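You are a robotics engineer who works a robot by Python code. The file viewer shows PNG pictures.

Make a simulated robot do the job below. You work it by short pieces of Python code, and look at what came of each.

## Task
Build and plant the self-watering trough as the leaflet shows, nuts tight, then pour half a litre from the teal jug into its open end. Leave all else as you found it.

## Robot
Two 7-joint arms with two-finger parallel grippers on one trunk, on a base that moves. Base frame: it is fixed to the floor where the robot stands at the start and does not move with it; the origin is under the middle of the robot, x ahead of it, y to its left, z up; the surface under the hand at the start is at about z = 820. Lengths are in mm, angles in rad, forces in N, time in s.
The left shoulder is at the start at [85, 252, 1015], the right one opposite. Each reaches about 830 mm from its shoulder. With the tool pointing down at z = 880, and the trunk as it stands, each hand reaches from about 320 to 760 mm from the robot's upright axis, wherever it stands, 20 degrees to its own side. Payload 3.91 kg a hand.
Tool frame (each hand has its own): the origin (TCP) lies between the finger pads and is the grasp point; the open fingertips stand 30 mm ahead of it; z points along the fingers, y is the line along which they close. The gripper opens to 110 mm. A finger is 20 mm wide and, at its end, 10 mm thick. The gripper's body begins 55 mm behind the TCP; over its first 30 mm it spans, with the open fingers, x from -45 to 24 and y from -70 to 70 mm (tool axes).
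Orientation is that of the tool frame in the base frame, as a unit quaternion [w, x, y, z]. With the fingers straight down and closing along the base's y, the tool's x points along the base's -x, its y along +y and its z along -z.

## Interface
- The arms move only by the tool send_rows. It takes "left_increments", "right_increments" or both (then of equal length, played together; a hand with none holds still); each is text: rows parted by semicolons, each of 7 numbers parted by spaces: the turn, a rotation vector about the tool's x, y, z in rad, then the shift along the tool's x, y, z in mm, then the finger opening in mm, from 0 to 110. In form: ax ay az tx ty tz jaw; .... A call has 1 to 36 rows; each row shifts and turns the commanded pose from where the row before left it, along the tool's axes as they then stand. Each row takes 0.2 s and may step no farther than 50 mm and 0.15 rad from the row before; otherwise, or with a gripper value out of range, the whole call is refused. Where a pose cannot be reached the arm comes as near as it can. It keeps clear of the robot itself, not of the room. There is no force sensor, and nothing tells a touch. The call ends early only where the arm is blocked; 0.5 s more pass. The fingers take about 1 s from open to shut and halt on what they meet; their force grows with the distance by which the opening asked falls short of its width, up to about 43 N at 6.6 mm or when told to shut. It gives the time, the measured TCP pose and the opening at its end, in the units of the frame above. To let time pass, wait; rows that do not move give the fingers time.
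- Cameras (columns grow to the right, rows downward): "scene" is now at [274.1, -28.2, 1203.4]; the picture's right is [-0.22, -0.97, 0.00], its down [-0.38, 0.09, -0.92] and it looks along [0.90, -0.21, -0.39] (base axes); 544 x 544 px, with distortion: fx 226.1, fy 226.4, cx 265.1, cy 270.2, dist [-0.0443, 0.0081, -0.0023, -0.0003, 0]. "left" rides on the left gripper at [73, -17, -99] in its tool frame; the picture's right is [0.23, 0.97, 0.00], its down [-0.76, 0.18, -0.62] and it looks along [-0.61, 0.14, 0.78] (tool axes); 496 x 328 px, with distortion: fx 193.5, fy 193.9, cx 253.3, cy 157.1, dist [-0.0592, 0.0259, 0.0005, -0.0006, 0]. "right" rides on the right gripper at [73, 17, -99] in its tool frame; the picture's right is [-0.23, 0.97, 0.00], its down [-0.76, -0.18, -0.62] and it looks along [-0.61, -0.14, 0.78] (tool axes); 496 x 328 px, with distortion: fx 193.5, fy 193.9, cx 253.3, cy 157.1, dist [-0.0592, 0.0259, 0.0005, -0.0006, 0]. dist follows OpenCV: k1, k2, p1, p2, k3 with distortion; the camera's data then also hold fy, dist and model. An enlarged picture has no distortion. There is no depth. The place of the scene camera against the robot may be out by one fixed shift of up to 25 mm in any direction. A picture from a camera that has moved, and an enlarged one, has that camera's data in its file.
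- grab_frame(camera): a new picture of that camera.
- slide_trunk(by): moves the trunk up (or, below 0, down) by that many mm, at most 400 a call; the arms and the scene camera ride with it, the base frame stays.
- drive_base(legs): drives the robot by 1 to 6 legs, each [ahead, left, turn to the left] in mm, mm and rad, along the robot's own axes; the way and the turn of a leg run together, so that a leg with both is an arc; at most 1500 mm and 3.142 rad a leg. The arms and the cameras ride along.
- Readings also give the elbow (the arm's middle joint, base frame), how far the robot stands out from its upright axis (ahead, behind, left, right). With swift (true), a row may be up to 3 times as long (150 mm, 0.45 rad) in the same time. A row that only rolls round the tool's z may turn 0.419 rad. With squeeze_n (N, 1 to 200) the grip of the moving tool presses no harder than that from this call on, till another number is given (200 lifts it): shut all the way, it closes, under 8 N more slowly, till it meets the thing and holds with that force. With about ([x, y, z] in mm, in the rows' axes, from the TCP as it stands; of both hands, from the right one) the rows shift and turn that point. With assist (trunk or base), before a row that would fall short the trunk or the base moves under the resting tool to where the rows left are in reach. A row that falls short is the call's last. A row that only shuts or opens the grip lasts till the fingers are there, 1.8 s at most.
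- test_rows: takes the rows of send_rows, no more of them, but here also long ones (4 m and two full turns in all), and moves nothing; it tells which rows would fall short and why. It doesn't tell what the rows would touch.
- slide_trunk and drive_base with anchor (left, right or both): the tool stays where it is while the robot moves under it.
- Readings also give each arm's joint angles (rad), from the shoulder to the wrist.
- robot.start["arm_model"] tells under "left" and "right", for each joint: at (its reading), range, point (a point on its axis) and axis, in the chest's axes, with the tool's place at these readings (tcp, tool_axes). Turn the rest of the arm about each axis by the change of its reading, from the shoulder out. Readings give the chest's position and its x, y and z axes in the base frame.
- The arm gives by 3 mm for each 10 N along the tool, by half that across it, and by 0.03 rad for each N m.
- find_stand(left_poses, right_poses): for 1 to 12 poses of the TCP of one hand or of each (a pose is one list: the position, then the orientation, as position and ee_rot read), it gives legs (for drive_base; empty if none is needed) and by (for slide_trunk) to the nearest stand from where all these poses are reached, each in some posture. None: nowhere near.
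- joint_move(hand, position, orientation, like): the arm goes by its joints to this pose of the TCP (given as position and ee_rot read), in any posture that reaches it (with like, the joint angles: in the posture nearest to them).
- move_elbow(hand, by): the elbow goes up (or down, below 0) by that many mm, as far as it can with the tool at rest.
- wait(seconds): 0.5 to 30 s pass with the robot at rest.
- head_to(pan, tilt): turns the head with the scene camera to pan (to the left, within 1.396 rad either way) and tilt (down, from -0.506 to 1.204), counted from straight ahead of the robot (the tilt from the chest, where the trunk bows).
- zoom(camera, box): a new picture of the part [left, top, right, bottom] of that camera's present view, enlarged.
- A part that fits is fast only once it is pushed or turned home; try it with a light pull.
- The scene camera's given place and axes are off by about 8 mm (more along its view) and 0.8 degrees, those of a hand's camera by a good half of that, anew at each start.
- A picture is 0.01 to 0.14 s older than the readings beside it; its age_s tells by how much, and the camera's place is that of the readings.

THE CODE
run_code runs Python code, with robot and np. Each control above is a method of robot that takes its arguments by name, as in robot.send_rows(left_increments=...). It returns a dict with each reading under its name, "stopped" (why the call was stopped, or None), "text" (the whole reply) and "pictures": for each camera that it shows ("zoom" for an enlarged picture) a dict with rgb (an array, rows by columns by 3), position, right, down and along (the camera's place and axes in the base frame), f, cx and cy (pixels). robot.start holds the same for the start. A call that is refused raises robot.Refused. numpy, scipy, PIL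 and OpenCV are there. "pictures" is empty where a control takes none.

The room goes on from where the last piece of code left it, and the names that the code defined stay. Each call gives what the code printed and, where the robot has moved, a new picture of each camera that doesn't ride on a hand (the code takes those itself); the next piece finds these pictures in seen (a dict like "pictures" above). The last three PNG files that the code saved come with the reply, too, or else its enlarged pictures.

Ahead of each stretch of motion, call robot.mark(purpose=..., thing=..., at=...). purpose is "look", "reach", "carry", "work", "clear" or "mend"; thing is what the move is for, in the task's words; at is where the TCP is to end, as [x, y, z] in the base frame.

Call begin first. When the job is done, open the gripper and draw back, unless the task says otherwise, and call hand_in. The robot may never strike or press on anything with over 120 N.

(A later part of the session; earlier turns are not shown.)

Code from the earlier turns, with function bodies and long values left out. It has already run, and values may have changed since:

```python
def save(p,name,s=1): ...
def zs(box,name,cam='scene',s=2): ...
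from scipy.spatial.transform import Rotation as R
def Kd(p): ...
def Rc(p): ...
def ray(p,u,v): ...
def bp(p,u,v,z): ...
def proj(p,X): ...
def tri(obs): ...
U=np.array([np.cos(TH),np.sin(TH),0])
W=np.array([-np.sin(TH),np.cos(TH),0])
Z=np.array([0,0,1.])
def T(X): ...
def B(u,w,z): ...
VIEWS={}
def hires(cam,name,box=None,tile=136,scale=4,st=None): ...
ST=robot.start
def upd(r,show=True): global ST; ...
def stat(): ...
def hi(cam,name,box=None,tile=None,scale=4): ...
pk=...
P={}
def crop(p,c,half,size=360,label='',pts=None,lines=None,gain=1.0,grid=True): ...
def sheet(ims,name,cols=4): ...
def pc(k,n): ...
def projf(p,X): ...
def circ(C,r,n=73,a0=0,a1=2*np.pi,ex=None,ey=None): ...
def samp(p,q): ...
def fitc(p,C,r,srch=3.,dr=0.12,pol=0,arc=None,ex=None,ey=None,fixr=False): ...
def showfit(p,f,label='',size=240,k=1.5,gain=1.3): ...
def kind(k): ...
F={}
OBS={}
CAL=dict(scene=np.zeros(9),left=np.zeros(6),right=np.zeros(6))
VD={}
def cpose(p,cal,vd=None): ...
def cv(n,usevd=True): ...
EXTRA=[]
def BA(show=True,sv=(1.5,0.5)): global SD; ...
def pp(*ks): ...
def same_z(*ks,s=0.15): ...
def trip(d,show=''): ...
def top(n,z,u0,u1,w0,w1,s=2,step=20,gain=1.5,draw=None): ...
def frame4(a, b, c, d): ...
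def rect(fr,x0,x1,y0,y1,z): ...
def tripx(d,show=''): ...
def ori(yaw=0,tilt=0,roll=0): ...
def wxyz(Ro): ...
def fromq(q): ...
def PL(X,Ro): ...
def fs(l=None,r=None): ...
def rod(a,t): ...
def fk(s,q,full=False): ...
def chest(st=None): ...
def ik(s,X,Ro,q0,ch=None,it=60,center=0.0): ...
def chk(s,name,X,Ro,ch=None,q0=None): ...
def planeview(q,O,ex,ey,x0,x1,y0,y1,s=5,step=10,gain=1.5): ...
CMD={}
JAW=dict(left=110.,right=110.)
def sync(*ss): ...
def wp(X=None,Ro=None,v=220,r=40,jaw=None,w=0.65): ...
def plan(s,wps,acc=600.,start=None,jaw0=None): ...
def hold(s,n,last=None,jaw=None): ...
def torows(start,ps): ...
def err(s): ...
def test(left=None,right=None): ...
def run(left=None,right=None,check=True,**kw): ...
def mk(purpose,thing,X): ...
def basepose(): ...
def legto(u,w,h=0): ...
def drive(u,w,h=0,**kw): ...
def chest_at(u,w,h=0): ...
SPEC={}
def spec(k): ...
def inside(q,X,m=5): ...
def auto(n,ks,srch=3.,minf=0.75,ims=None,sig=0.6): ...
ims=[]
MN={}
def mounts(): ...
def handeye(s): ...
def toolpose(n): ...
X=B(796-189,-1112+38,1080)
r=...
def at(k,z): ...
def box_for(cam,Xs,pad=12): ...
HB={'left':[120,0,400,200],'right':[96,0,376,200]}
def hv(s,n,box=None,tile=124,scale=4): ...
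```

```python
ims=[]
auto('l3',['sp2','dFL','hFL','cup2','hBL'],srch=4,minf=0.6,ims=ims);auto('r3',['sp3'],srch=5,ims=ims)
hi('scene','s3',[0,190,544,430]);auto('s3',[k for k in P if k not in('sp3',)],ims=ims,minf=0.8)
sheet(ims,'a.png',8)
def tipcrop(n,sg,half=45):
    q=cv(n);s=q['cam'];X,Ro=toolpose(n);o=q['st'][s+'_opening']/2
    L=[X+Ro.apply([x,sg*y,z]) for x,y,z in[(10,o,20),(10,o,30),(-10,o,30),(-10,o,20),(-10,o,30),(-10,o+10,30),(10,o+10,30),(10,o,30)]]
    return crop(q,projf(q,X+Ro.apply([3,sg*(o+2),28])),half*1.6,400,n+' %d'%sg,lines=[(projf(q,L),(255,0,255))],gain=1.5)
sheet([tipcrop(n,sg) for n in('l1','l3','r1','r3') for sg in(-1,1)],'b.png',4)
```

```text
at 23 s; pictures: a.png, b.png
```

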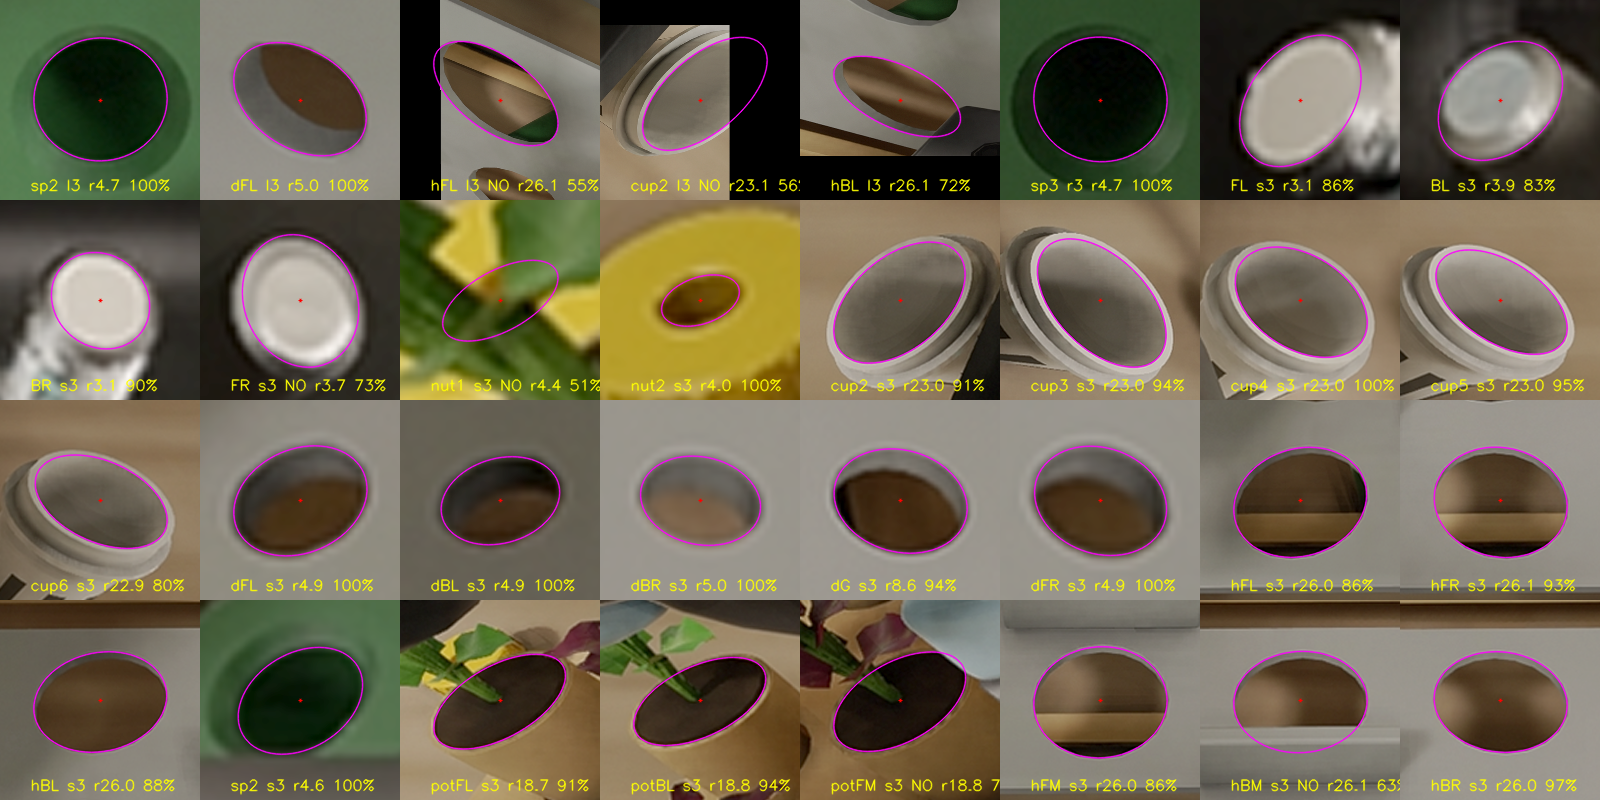

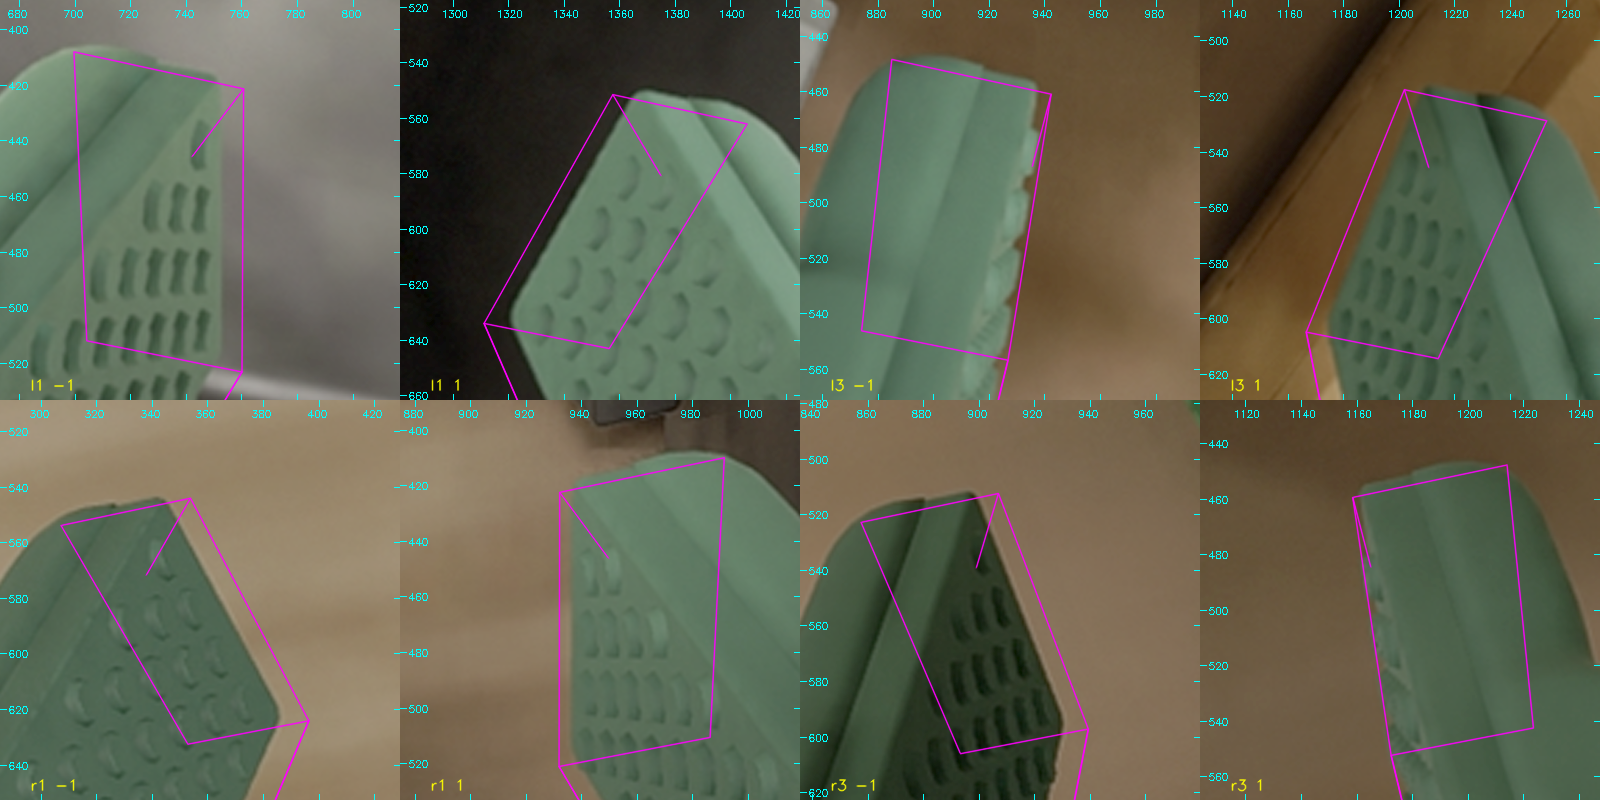

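```python
TIP=[('l1',-1,1,752.5,418),('l1',1,1,1367,550.5),('l1',1,-1,1320.5,632),('l3',-1,1,937.5,457),('l3',1,1,1210,516.5),('l3',1,-1,1174.5,604),
('r1',-1,1,344,544),('r1',-1,-1,386,623),('r1',1,1,937,419),('r3',-1,1,898.5,511.5),('r3',-1,-1,930.5,596),('r3',1,1,1162,455.5)]
def tipres(PP,C,show=False):
    HE={s:(MN[s][0]+MN[s][1].apply(C[s][3:6]),(MN[s][1]*R.from_rotvec(C[s][:3]*1e-3)).as_matrix()) for s in('left','right')}
    def f(a):
        o=[]
        for n,sg,fx,u,v in TIP:
            p=VIEWS[n];s=p['cam'];X=np.array([fx*(10+a[0]),sg*(round(p['st'][s+'_opening'])/2+1+a[1]),30+a[2]]);Y=(X-HE[s][0])@HE[s][1]
            o+=[(p['cx']+p['f']*Y[0]/Y[2]-u)/1.2,(p['cy']+p['f']*Y[1]/Y[2]-v)/1.2]
        return np.r_[o,a[0]/0.7,a[1]/0.7,a[2]/0.4]
    e=f(np.zeros(3));J=np.array([f(d)-e for d in np.eye(3)]).T;a=-np.linalg.lstsq(J,e,rcond=None)[0]
    if show: print(a,e+J@a)
    return e+J@a
EXTRA.append(tipres);EXTRA.append(same_z('sp1','sp3'))
OBS['sp3','s1']=(F['sp3','s1']['uv'],2.0)
BA(sv=(1.0,0.6));tipres(None,CAL,True);pp('FL','BL','BR','FR','sp1','sp2','sp3','nut1','cup1','dFL')
def intool(n,k):
    X,Ro=toolpose(n);q=cv(n);return Ro.inv().apply(bp(q,*OBS[k,n][0],P[k][2])-X)
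print(intool('l3','sp2'),intool('r3','sp3'))
for n in('l3','r3'):
    s=VIEWS[n]['cam'];X,Ro=toolpose(n);print(T(X),T(X-CMD[s][0]),T((Ro*CMD[s][1].inv()).as_rotvec())*1000)
```

```text
cost 17.7 n 379 174
scene [  7.2 -10.9  -1.5   2.5   8.2  -5.4   2.9  -6.1  -3.7] +- [1.1 0.8 0.8 3.9 1.9 1.9 1.4 4.  2.4]
left [ 2.  -6.5 -3.8 -2.8  0.2  4.4] +- [1.7 1.  0.9 0.2 0.4 0.6]
right [ 1.3 -2.3 -3.5  1.5  1.5 -0.7] +- [1.7 1.3 1.  0.2 0.4 0.7]
  l0 [-0.   0.1  0.3 -0.2 -0.1  0. ] rms 0.4 []
  l1 [-0.5 -0.  -0.2 -0.1  0.1 -0.1] rms 0.3 []
  l2 [ 0.2 -0.3 -0.   0.4  0.3  0.1] rms 0.2 []
  l3 [-0.1  0.2  0.2 -0.2 -0.2 -0.2] rms 0.2 []
  r0 [-0.3  0.   0.5 -0.2 -0.1  0.2] rms 0.3 []
  r1 [ 0.1  0.1 -0.6  0.1  0.2 -0.1] rms 0.3 []
  r3 [ 0.  -0.   0.   0.1  0.1  0. ] rms 0.0 []
  s0 [ 0.4 -0.3  0.3  0.6  0.3 -0. ] rms 0.5 []
  s1 [-0.1  0.3 -0.1 -0.6 -0.1  0. ] rms 0.3 []
  s2 [-0.2 -0.3  0.1  0.  -0.3  0. ] rms 0.2 []
  s3 [-0.1 -0.   0.1  0.  -0.1 -0. ] rms 0.3 []
[-0.2 -0.  -0. ] [ 0.5 -0.8 -0.1  0.5 -0.1  0.5 -0.4  0.2  0.1  0.3 -0.  -0.6 -0.1 -0.2  0.7  0.   0.1 -0.4 -0.5  0.3  0.1 -0.2 -0.2  0.5 -0.3 -0.1 -0.1]
FL [ 365.9 -554.4  906.9] [0.4 0.3 0.8]
BL [ 455.9 -553.3  891.2] [0.5 0.4 0.8]
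BR [ 459.7 -842.8  906.9] [0.5 0.4 0.8]
FR [ 369.9 -844.   891.2] [0.5 0.4 0.8]
sp1 [ 486.  -202.7  874.1] [0.5 0.5 0.8]
sp2 [ 543.9 -520.2  874.1] [0.5 0.4 0.8]
sp3 [  793.6 -1113.5   874.1] [0.8 0.6 0.8]
nut1 [ 625.4 -144.4  835.4] [0.6 0.6 0.9]
cup1 [ 399.7 -150.5  888.5] [0.5 0.5 0.8]
dFL [ 573.3 -596.5  905.2] [0.5 0.4 0.8]
[-1.   1.4 55.9] [ 2.4 -2.8 57.5]
[ 543.5 -521.8  930. ] [ 0.7 -1.1  0. ] [-1.3  1.2 -0.5]
[  796.  -1111.2   931.7] [0.7 2.  1.7] [ 3.8 -3.3 -3.7]
at 23 s; pictures: none, as the robot has not moved
```

```python
def resync(n):
    s=VIEWS[n]['cam'];CMD[s]=toolpose(n)
def seenat(n,k): return bp(cv(n),*OBS[k,n][0],P[k][2])
resync('l3');resync('r3')
gl=seenat('l3','sp2');gr=seenat('r3','sp3');gl[2]=gr[2]=885.5
mk('reach','spacers',gl)
pl=hold('left',1,jaw=38)+plan('left',[wp(gl,ori(15),v=90,jaw=38)]);pr=hold('right',1,jaw=38)+plan('right',[wp(gr,ori(-5),v=90,jaw=38)])
run(left=pl,right=pr)
run(left=hold('left',1,jaw=0),right=hold('right',1,jaw=0),squeeze_n=25,check=False)
```

```text
NOTE ["left joints allow a turn about the tool's z of: [1.222, -4.712]", "right joints allow a turn about the tool's z of: [2.618, -3.316]"]
t24.8 left 5 rows [ 542.7 -519.   887.4] err [-1.2  1.2  1.9] [-2.   2.  -1.4] open 37.7 [1.799, 0.977, -1.588, 2.152, -1.77, 1.477, -1.696]
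t24.8 right 5 rows [  793.7 -1114.5   883.7] err [ 0.1 -1.  -1.8] [-7.2  5.3  4. ] open 38.3 [1.934, 0.553, -1.735, 0.805, 1.663, -1.389, 0.333]
NOTE ["left joints allow a turn about the tool's z of: [1.222, -4.712]", "right joints allow a turn about the tool's z of: [2.618, -3.316]"]
t25.7 left 1 rows [ 542.6 -519.2  887.3] err [-1.4  1.   1.8] [6. 2. 1.] open 22.9 [1.801, 0.974, -1.59, 2.152, -1.773, 1.482, -1.691]
t25.7 right 1 rows [  793.5 -1114.6   883.6] err [-0.  -1.1 -1.9] [-7.2  5.3  4. ] open 23.2 [1.934, 0.553, -1.735, 0.806, 1.663, -1.389, 0.335]
at 26 s; pictures: scene
```

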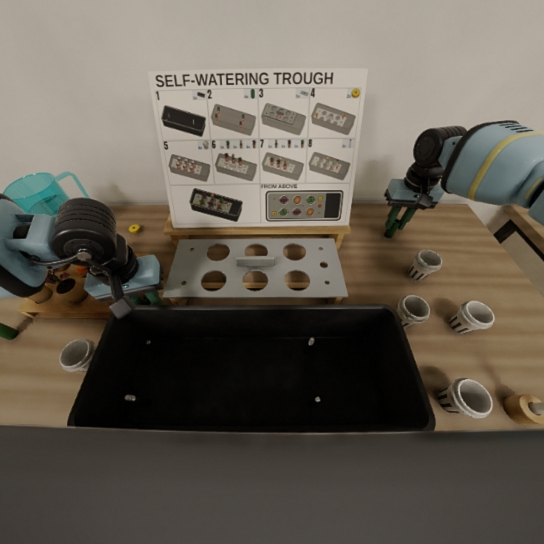

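```python
def soft(s,g=0.5):
    X,Ro=CMD[s];CMD[s]=(X+g*(np.array(ST[s+'_position'])-X),R.from_rotvec(g*(fromq(ST[s+'_ee_rot'])*Ro.inv()).as_rotvec())*Ro)
soft('left');soft('right',0.6)
S1=(40,-680);(u0,w0),h0=basepose();sh=B(u0-S1[0],w0-S1[1],0)
mk('carry','spacers',at('BL',896))
run(left=plan('left',[wp(CMD['left'][0]*[1,1,0]+Z*1030,None,r=25),wp(at('BL',1030)+sh,ori(0))]),
    right=plan('right',[wp(CMD['right'][0]*[1,1,0]+Z*1030,None,r=50),wp(at('BR',1030)+sh,ori(0))]))
def drive(u,w,h=0,**kw):
    x0,y0,h0=ST['robot x, y, heading']
    r=upd(robot.drive_base(legs=[legto(u,w,h)],**kw));x1,y1,h1=r['robot x, y, heading'];Rz=R.from_rotvec([0,0,h1-h0])
    for s in CMD:
        if kw.get('anchor') not in(s,'both'): CMD[s]=(Rz.apply(CMD[s][0]-[x0,y0,0])+[x1,y1,0],Rz*CMD[s][1])
        print(s,err(s));soft(s,0.4)
    extra=[l for l in r['text'].split('\n') if l.split(':')[0] not in robot.start]
    if extra: print('NOTE',extra)
    return r
drive(*S1)
run(left=plan('left',[wp(at('BL',892+66+8),ori(0),v=150)]),right=plan('right',[wp(at('BR',907+66+8),ori(0),v=150)]))
hv('left','l4');hv('right','r4')
save(VIEWS['l4'],'a.png',1);save(VIEWS['r4'],'b.png',1)
```

```text
NOTE ["left joints allow a turn about the tool's z of: [1.222, -4.712]", "right joints allow a turn about the tool's z of: [1.745, -4.363]"]
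t28.5 left 12 rows [ 552.3 -630.1 1030.1] err [-0.4  1.8  0.1] [ 1.5 -4.2  1.3] open 22.9 [2.07, 0.63, -1.442, 2.058, -1.449, 1.695, -1.705]
t28.5 right 12 rows [ 558.8 -922.4 1030.8] err [ 2.2 -1.   0.8] [ 0.5  4.  -0.7] open 22.8 [2.283, 0.738, -1.693, 2.068, 1.785, -1.534, 1.316]
t 30.2 stop None base [  41.8 -683.9] 0.0005 trunk [-418.0, 96.0] chest [  82.8 -681.8 1165.4]
  left [ 457.4 -556.9 1031.8] [0.002, -0.131, 0.991, 0.001] 22.9 [2.072, 0.63, -1.442, 2.059, -1.447, 1.695, -1.705] elb [ 386.5 -259.2 1180.4]
  right [ 465.5 -845.9 1030.4] [0.0, -0.129, 0.992, 0.0] 22.8 [2.281, 0.74, -1.691, 2.066, 1.787, -1.534, 1.314] elb [  359.3 -1137.5  1227. ]
left (array([-0.2,  0.3,  1.8]), array([ 1.5, -4.2, -0.7]))
right (array([4. , 0.8, 0.4]), array([ 0. , -0. , -4.9]))
NOTE ["left joints allow a turn about the tool's z of: [1.222, -4.712]", "right joints allow a turn about the tool's z of: [1.571, -4.363]"]
t31.4 left 4 rows [ 456.1 -551.5  966.7] err [0.2 1.8 0.7] [ 1.5 -4.2 -0.7] open 22.9 [1.955, 0.653, -1.513, 2.089, -1.597, 1.614, -1.707]
t31.4 right 4 rows [ 462.7 -843.9  982.7] err [ 3.  -1.1  1.7] [ 0.3  2.  -2.9] open 22.8 [2.192, 0.737, -1.738, 2.098, 1.676, -1.468, 1.347]
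at 31 s; pictures: scene, a.png, b.png
```

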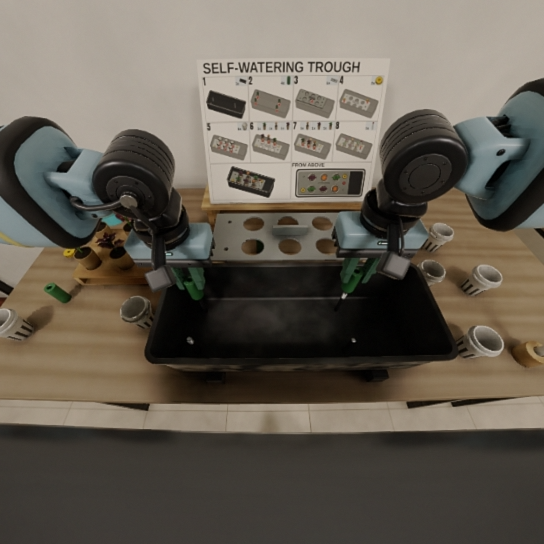

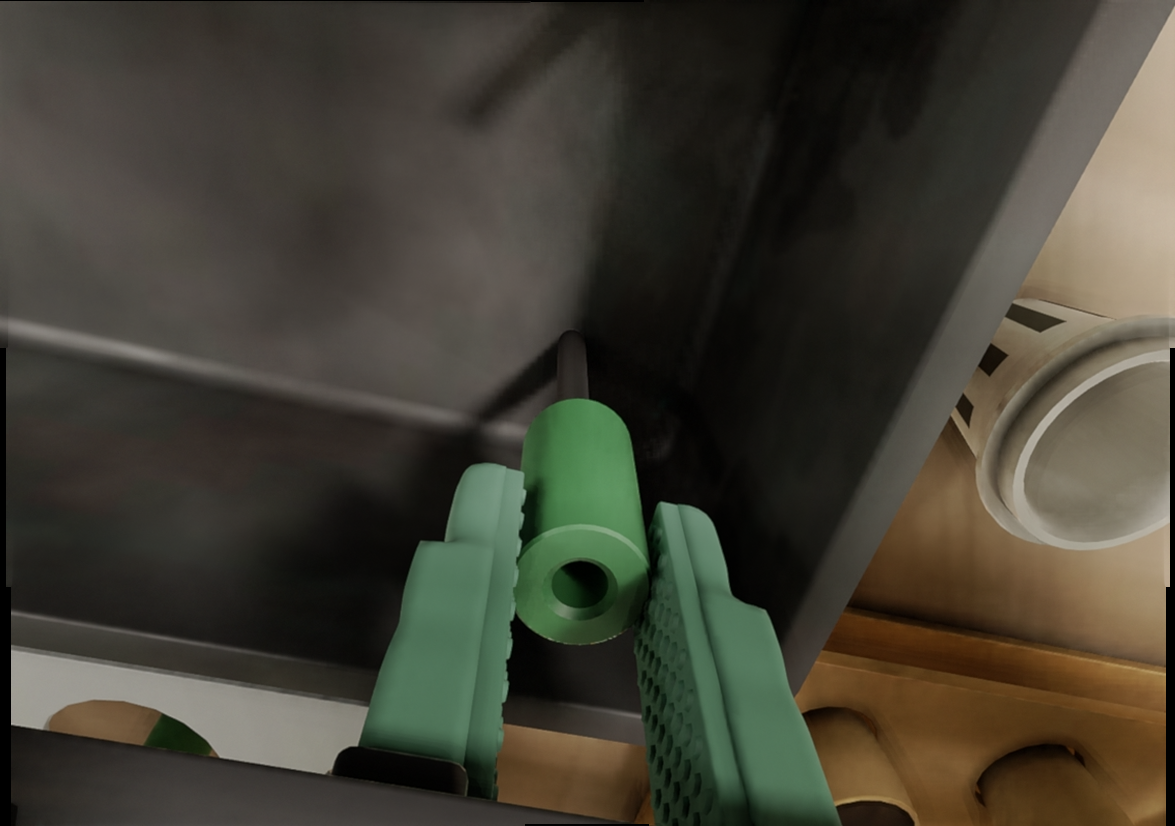

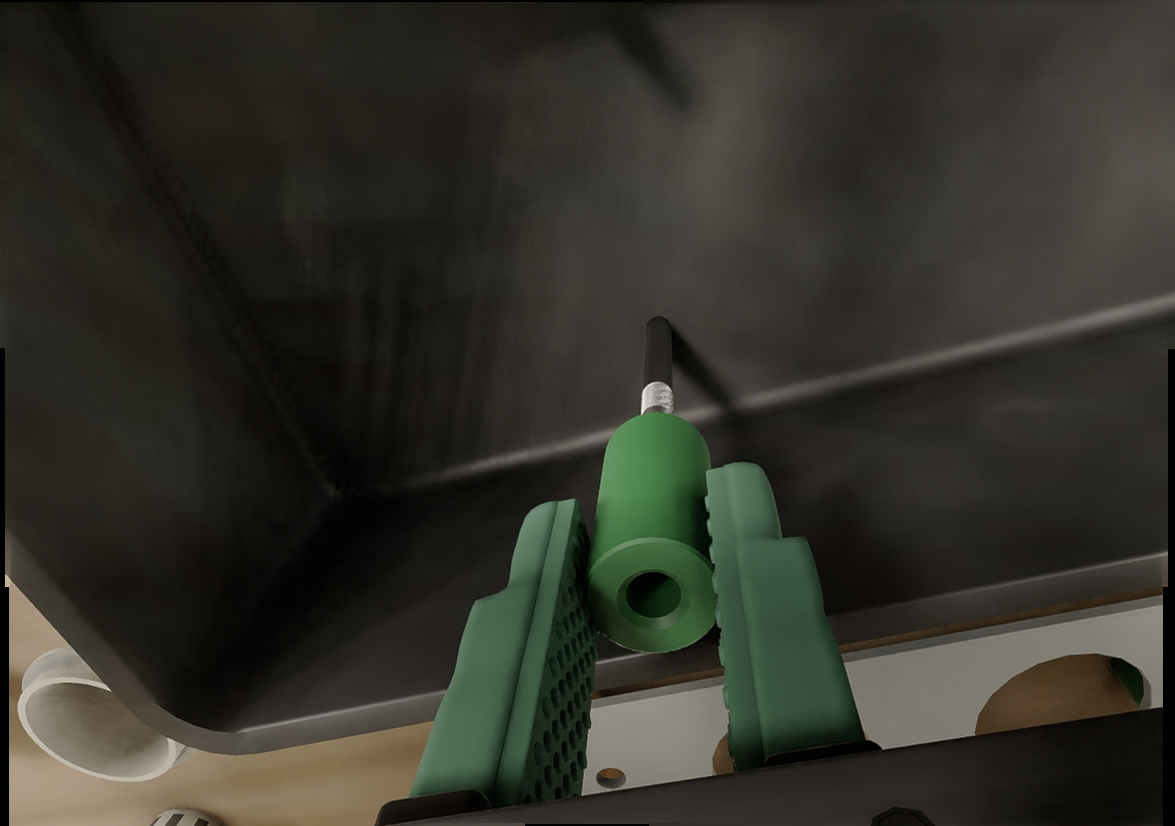

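```python
EX,EY=np.eye(3)[:2]
def tv(n):
    q=cv(n);t,Rm=handeye(q['cam']);M=Rm.as_matrix();q.update(position=t,right=M[:,0],down=M[:,1],along=M[:,2]);return q
def facing(q,C,ex,ey,half=1.2):
    d=q['position']-C;a=np.arctan2(d@ey,d@ex);return (a-half,a+half)
def spacer_in(n,zt,ims):
    q=tv(n)
    f1=fitc(q,[0,0,zt],6.5,srch=4,dr=.1,pol=0,ex=EX,ey=EY)
    f0=fitc(q,f1['C']+[0,0,1],12,srch=1,dr=.03,pol=0,ex=EX,ey=EY)
    C=f1['C']+[0,0,55];f2=fitc(q,C,f0['r'],srch=2,pol=0,ex=EX,ey=EY,arc=facing(q,C,EX,EY,1.3),fixr=True)
    ims+=[showfit(q,f,n,300) for f in(f1,f0,f2)]
    np.set_printoptions(precision=2);print(n,'top',f1['C'],round(f1['r'],2),f0['C'],round(f0['r'],2),'bottom',f2['C']);np.set_printoptions(precision=1)
    return f0['C'],f2['C']
def foot(n,k,ims,z=829.5):
    q=cv(n);C=at(k,z);f=fitc(q,C,4,srch=3,pol=0,arc=facing(q,C,U,W,1.4),fixr=True);ims.append(showfit(q,f,k+' foot',300,k=3,gain=2));print(k,'foot',T(f['C']),T(f['C']-C));return f['C']
ims=[]
hi('scene','s4',[130,200,480,380]);i2=[];auto('s4',[k for k in P if k not in('sp2','sp3')],minf=0.8,ims=i2)
auto('l4',['cup2','hFL','potFR'],minf=0.45,ims=i2);auto('r4',['cup4','dFR','hFM'],minf=0.45,ims=i2);sheet(i2,'b.png',8)
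BA(False,sv=(1.0,0.6))
tl,bl=spacer_in('l4',11.8,ims);fl=foot('l4','BL',ims);tr_,br=spacer_in('r4',8.1,ims);fr=foot('r4','BR',ims)
sheet(ims,'a.png',4)
for n,b,k in(('l4',bl,'BL'),('r4',br,'BR')):
    X,Ro=toolpose(n);print(n,VD.get(n),'bottom',T(X+Ro.apply(b)),'stud',T(P[k]))
q=cv('s4');ims=[]
for n,b,k in(('l4',bl,'BL'),('r4',br,'BR')):
    X,Ro=toolpose(n);c=X+Ro.apply(b);ims.append(crop(q,projf(q,c),70,600,k,lines=[(projf(q,circ(c,12)),(255,0,255)),(projf(q,circ(P[k],3.5)),(255,255,0))],gain=1.8))
sheet(ims,'c.png')
```

```text
l4 top [-0.18  0.24 11.8 ] 5.87 [-0.3 -0.1 12.8] 12.14 bottom [-0.17  0.02 66.8 ]
BL foot [ 456.1 -553.1  829.5] [0.3 0.2 0. ]
r4 top [-1.07  0.13  8.1 ] 6.22 [-1.39  0.04  9.1 ] 12.05 bottom [-1.77  0.29 63.1 ]
BR foot [ 460.  -842.8  829.5] [0.3 0.1 0. ]
l4 [-0.1 -0.1 -0.3  0.2 -0.3  0.2] bottom [ 457.3 -551.6  900.3] stud [ 455.8 -553.3  891. ]
r4 [-0.2 -0.1  0.2 -0.2  0.1  0.3] bottom [ 463.9 -843.6  919.3] stud [ 459.7 -842.9  906.7]
at 31 s; pictures: b.png, a.png, c.png
```

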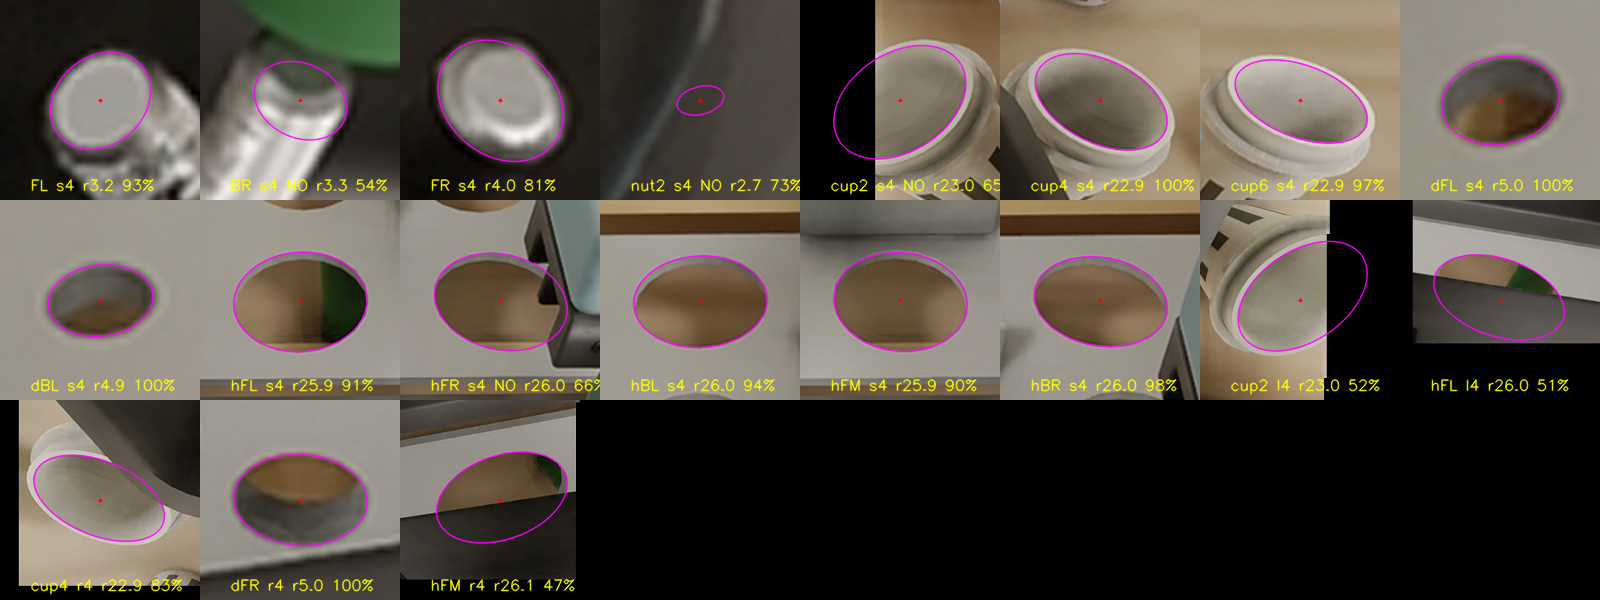

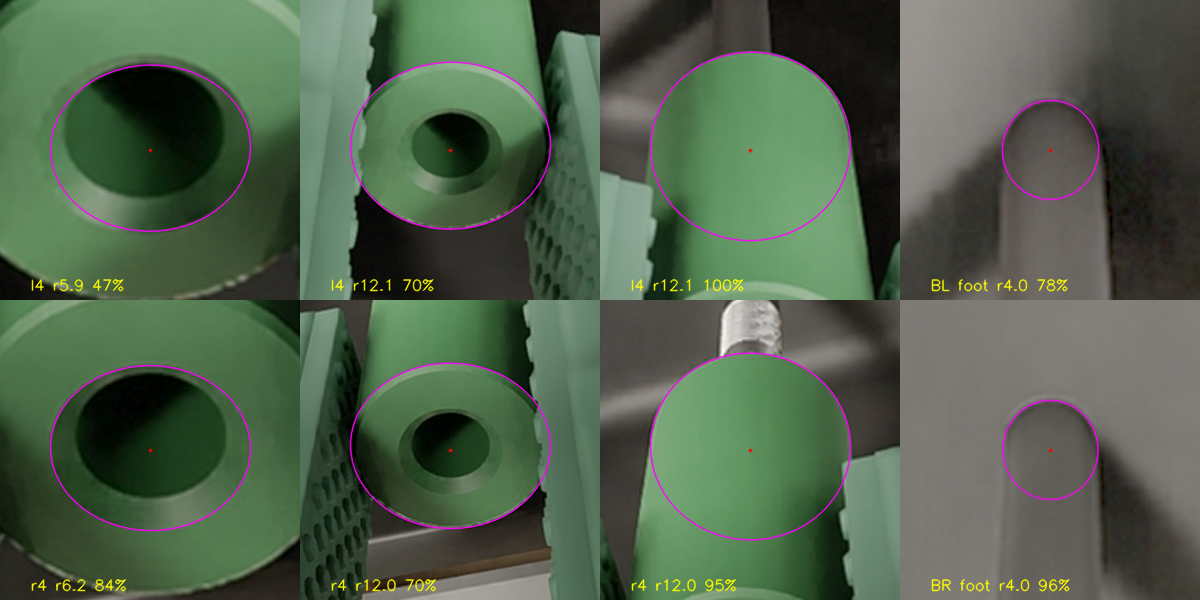

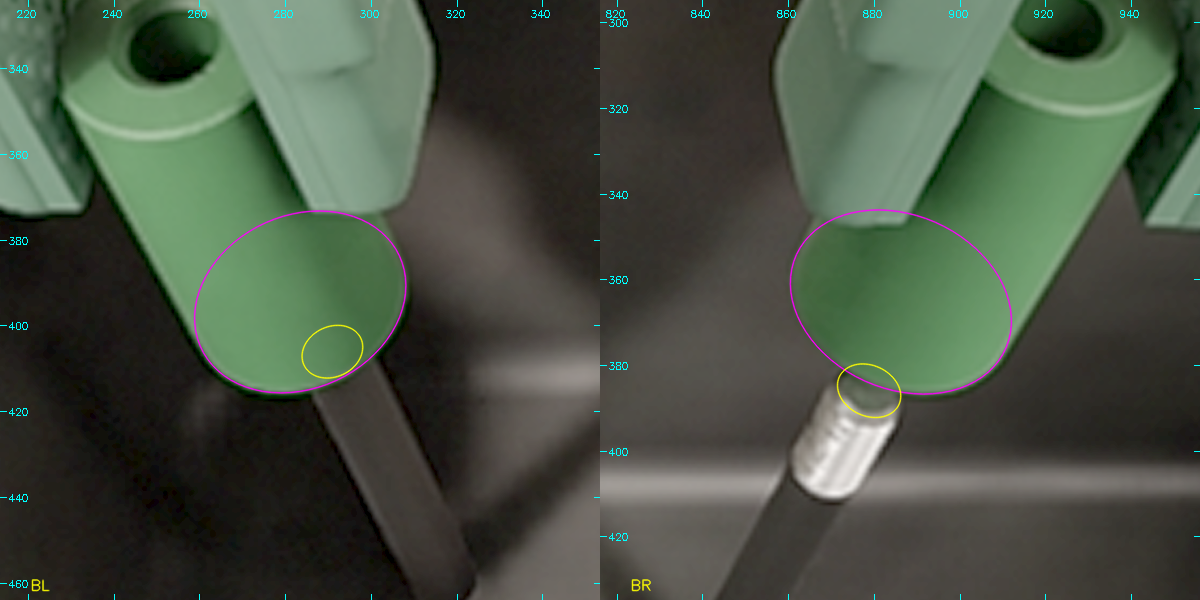

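```python
import builtins
_run=run
def run(left=None,right=None,check=True,**kw):
    d={s:p for s,p in(('left',left),('right',right)) if p};n=max(len(p) for p in d.values())
    if check:
        tx=test(left,right)
        if 'every row is in reach' not in tx: raise RuntimeError(tx)
    d={s:p+hold(s,n-len(p),p[-1]) for s,p in d.items()}
    for a in range(0,n,36):
        tr={s:torows(CMD[s],p[a:a+36]) for s,p in d.items()}
        r=upd(robot.send_rows(**{s+'_increments':t[0] for s,t in tr.items()},**kw),False)
        for s in d: CMD[s]=tr[s][1];JAW[s]=d[s][min(a+36,n)-1][2]
        extra=[l for l in r['text'].split('\n') if l.split(':')[0] not in robot.start and 'joints allow' not in l]
        if extra: print('NOTE',extra)
        if r['stopped'] or any(np.linalg.norm(err(s)[0])>8 for s in d):
            stat();print([err(s) for s in d]);raise RuntimeError('stopped/short: %s'%r['stopped'])
    for s in d: print('t%.1f'%r['time_s'],s,n,'rows',T(r[s+'_position']),'err',*err(s),'open',r[s+'_opening'],r[s+'_joint angles'])
    return r
def rel(s,d): return CMD[s][0]+np.array(d,float)
pls={}
for n,b,k,ft in(('l4',bl,'BL',fl),('r4',br,'BR',fr)):
    s=VIEWS[n]['cam'];X,Ro=toolpose(n);c=X+Ro.apply(b);d=(P[k]+ft)/2-c;d[2]=0
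    gap=c[2]-1-(P[k][2]+(1 if k=='BL' else 0))
    pls[s]=plan(s,[wp(rel(s,d-Z*(gap-4)),v=40,r=1),wp(rel(s,d-Z*(gap+14)),v=25)])
mk('carry','spacers',at('BL',896))
run(**pls)
def snap(s,X,half=45):
    g=robot.grab_frame(camera=s)['pictures'][s];uv=proj(g,X)[0];H_,W_=g['rgb'].shape[:2];hw=half;hh=half*H_/W_
    c=np.clip(uv,[hw,hh],[W_-hw,H_-hh]);z=robot.zoom(camera=s,box=[int(c[0]-hw),int(c[1]-hh),int(c[0]+hw),int(c[1]+hh)])['pictures']['zoom'];return z['rgb']
def gam(im,g=1.5): return (255*(im/255.)**(1/g)).astype(np.uint8)
sheet([gam(snap(s,CMD[s][0]-Z*40,70)) for s in('left','right')],'a.png')
```

```text
t33.0 left 6 rows [ 455.2 -554.   944.7] err [ 0.7  0.9 -0. ] [ 1.5 -4.2 -0.7] open 22.9 [1.92, 0.649, -1.536, 2.093, -1.644, 1.592, -1.702]
t33.0 right 6 rows [ 457.9 -843.3  956. ] err [ 2.2 -1.3  0.7] [ 0.  -0.  -2.9] open 22.8 [2.168, 0.731, -1.787, 2.117, 1.621, -1.417, 1.37]
at 33 s; pictures: scene, a.png
```

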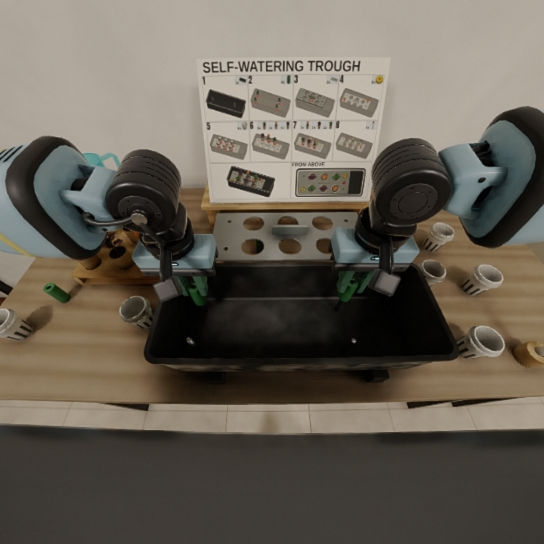

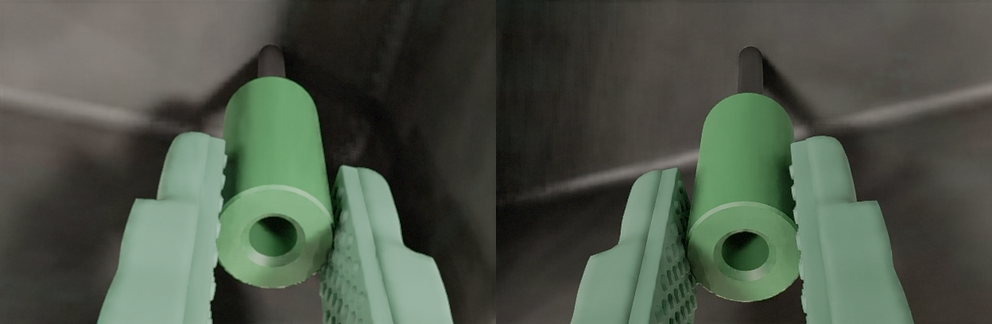

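```python
mk('carry','spacers',at('BL',896))
run(left=plan('left',[wp(rel('left',[0,0,-48.3]),v=60)]),right=plan('right',[wp(rel('right',[0,0,-63.3]),v=70)]))
sheet([gam(snap(s,CMD[s][0]-Z*40,70)) for s in('left','right')],'a.png')
```

```text
t34.3 left 5 rows [ 455.7 -554.9  896.1] err [ 1.2  0.  -0.3] [ 3.7 -2.5 -0.7] open 22.9 [1.852, 0.642, -1.613, 2.072, -1.751, 1.515, -1.707]
t34.3 right 5 rows [ 457.4 -842.2  892.8] err [ 1.7 -0.2  0.8] [-2.   0.3 -2.9] open 22.8 [2.044, 0.712, -1.848, 2.089, 1.471, -1.339, 1.388]
at 34 s; pictures: scene, a.png
```

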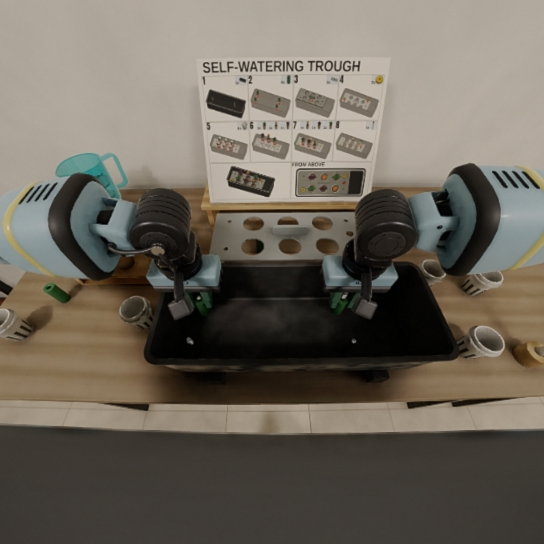

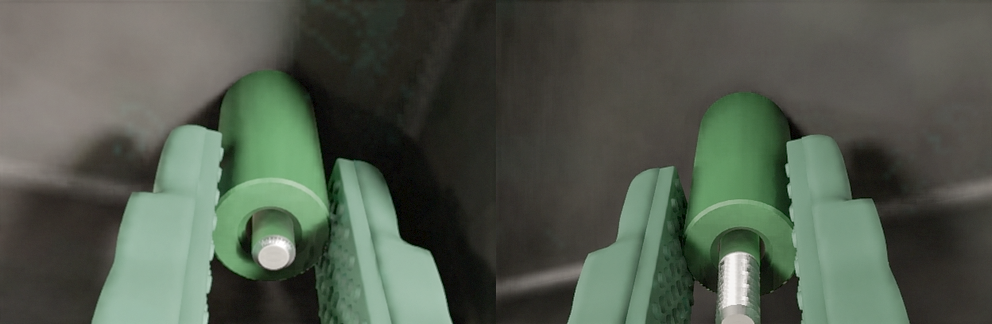

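```python
soft('left');soft('right',0.7)
DF=frame4('dFL','dBL','dBR','dFR');TF=frame4('FL','BL','BR','FR')
def yawof(fr): t=T(fr[1]);return np.degrees(np.arctan2(t[1],t[0]))
print(T(DF[0]),yawof(DF),T(TF[0]),yawof(TF))
def up(s,z): X=CMD[s][0].copy();X[2]=z;return X
mk('clear','spacers',up('left',1000))
run(left=hold('left',1,jaw=38),right=hold('right',1,jaw=38),check=False)
mk('reach','spacer and deck',at('sp1',885.5))
run(left=plan('left',[wp(up('left',1005),None,r=30),wp(at('sp1',1005),ori(-10),r=50,jaw=46),wp(at('sp1',925),ori(-10))]),
    right=plan('right',[wp(up('right',1010),None,r=30),wp(DF[0]+Z*1010,ori(90+yawof(DF)),r=25,w=0.7),wp(DF[0]+Z*975,None)]))
hv('left','l5');hv('right','r5',[0,0,496,200])
save(VIEWS['l5'],'a.png',.7);save(VIEWS['r5'],'b.png',.7)
```

```text
[ 620.2 -740.7    0. ] 0.7684211352720138 [ 412.8 -698.6    0. ] 0.7863691140529788
t34.8 left 1 rows [ 454.9 -553.8  896.6] err [-0.2  1.   0.3] [ 1.6 -3.2 -0.3] open 38.0 [1.85, 0.642, -1.613, 2.073, -1.751, 1.515, -1.705]
t34.8 right 1 rows [ 457.3 -842.3  892.7] err [ 0.4 -0.1  0.1] [-0.6  0.1 -0.9] open 38.0 [2.044, 0.712, -1.848, 2.089, 1.471, -1.339, 1.388]
t38.4 left 16 rows [ 485.1 -199.1  925.7] err [-0.8  3.5  0.7] [-4.3 -1.1  3. ] open 46.1 [1.876, 1.391, -1.541, 1.787, -1.611, 1.48, -2.915]
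t38.4 right 16 rows [ 621.  -740.7  974.8] err [ 0.8 -0.1 -0.2] [1.9 4.  1.2] open 38.0 [2.079, 0.241, -1.669, 1.251, 1.667, -1.518, -0.581]
at 38 s; pictures: scene, a.png, b.png
```

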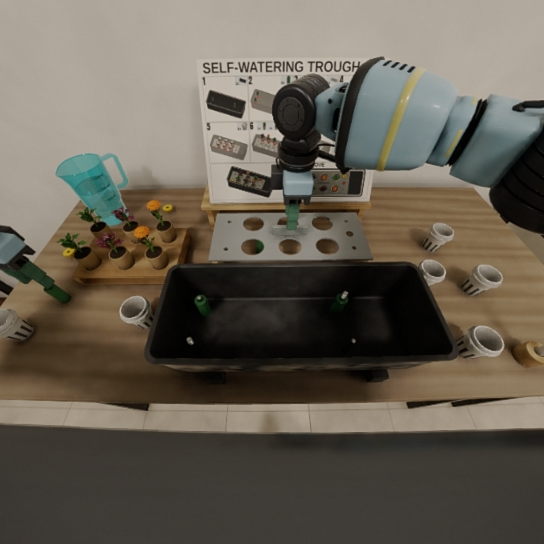

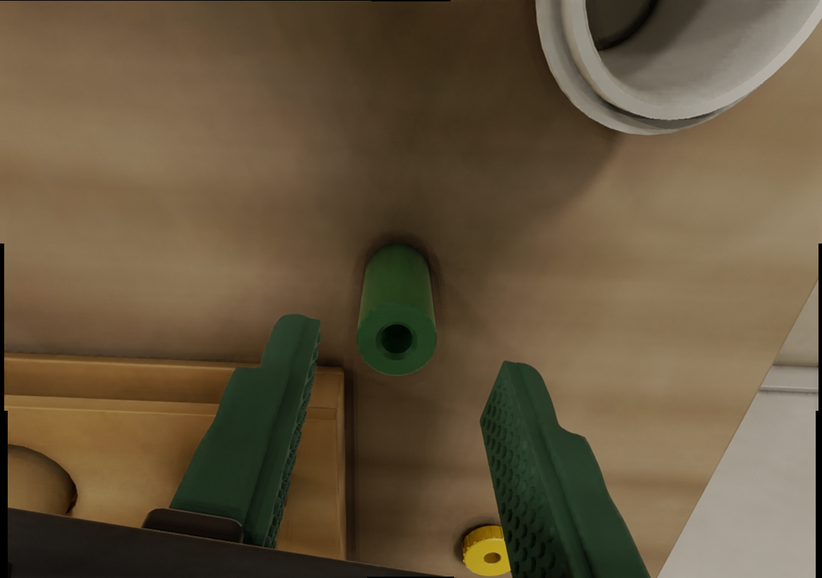

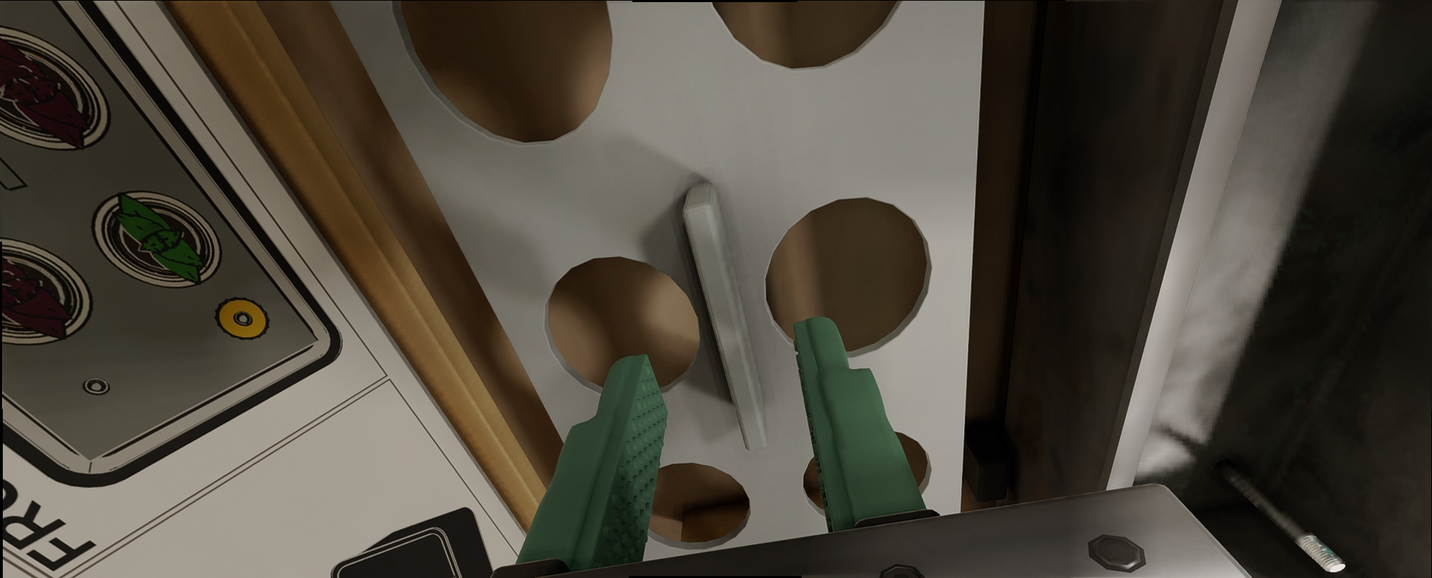

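```python
for k in('hFL','hFM','hFR','hBL','hBM','hBR'): SPEC[k]=dict(r=25.95,dr=.02,pol=-1)
i2=[]
auto('l5',['sp1','nut1'],srch=4,minf=0.7,ims=i2);auto('r5',['hFM','hBM','hBL','FL'],minf=0.35,ims=i2,sig=1.0)
hi('scene','s5',[0,140,500,380]);auto('s5',[k for k in P if k not in('sp2','sp3')],minf=0.8,ims=i2);sheet(i2,'a.png',8)
BA(False,sv=(1.0,0.6));print(CAL,VD['l5'],VD['r5'])
DF=frame4('dFL','dBL','dBR','dFR');TF=frame4('FL','BL','BR','FR')
X,Ro=toolpose('r5');print('deck in tool',Ro.inv().apply(DF[0]+Z*P['dFL'][2]-X),Ro.inv().apply(DF[1])*1000,'spacer',intool('l5','sp1'))
q=cv('r5');dr=[(projf(q,rect(DF,-5,5,-40,40,z)),c) for z,c in((905.2,(255,0,255)),(930.2,(255,255,0)))]
sheet([crop(q,projf(q,DF[0]+Z*920),230,700,lines=dr)],'b.png')
zs([45,140,140,235],'c.png')
```

```text
{'scene': array([  6.8, -10.8,  -1.6,   2.6,   8.3,  -5.9,   3.4,  -6.1,  -4.2]), 'left': array([ 2.1, -6.4, -3.9, -2.7,  0. ,  4.5]), 'right': array([ 1.3, -3.3, -3.5,  1.8,  1.9, -0.6])} [ 0.1 -0.2 -0.  -0.2 -0.3  0.3] [ 0.3 -0.1 -0.3  0.1  0.7  0.1]
deck in tool [-0.3  0.9 69.9] [    0.4 -1000.     -3.6] spacer [-1.5 -2.1 52.6]
at 38 s; pictures: a.png, b.png, c.png
```

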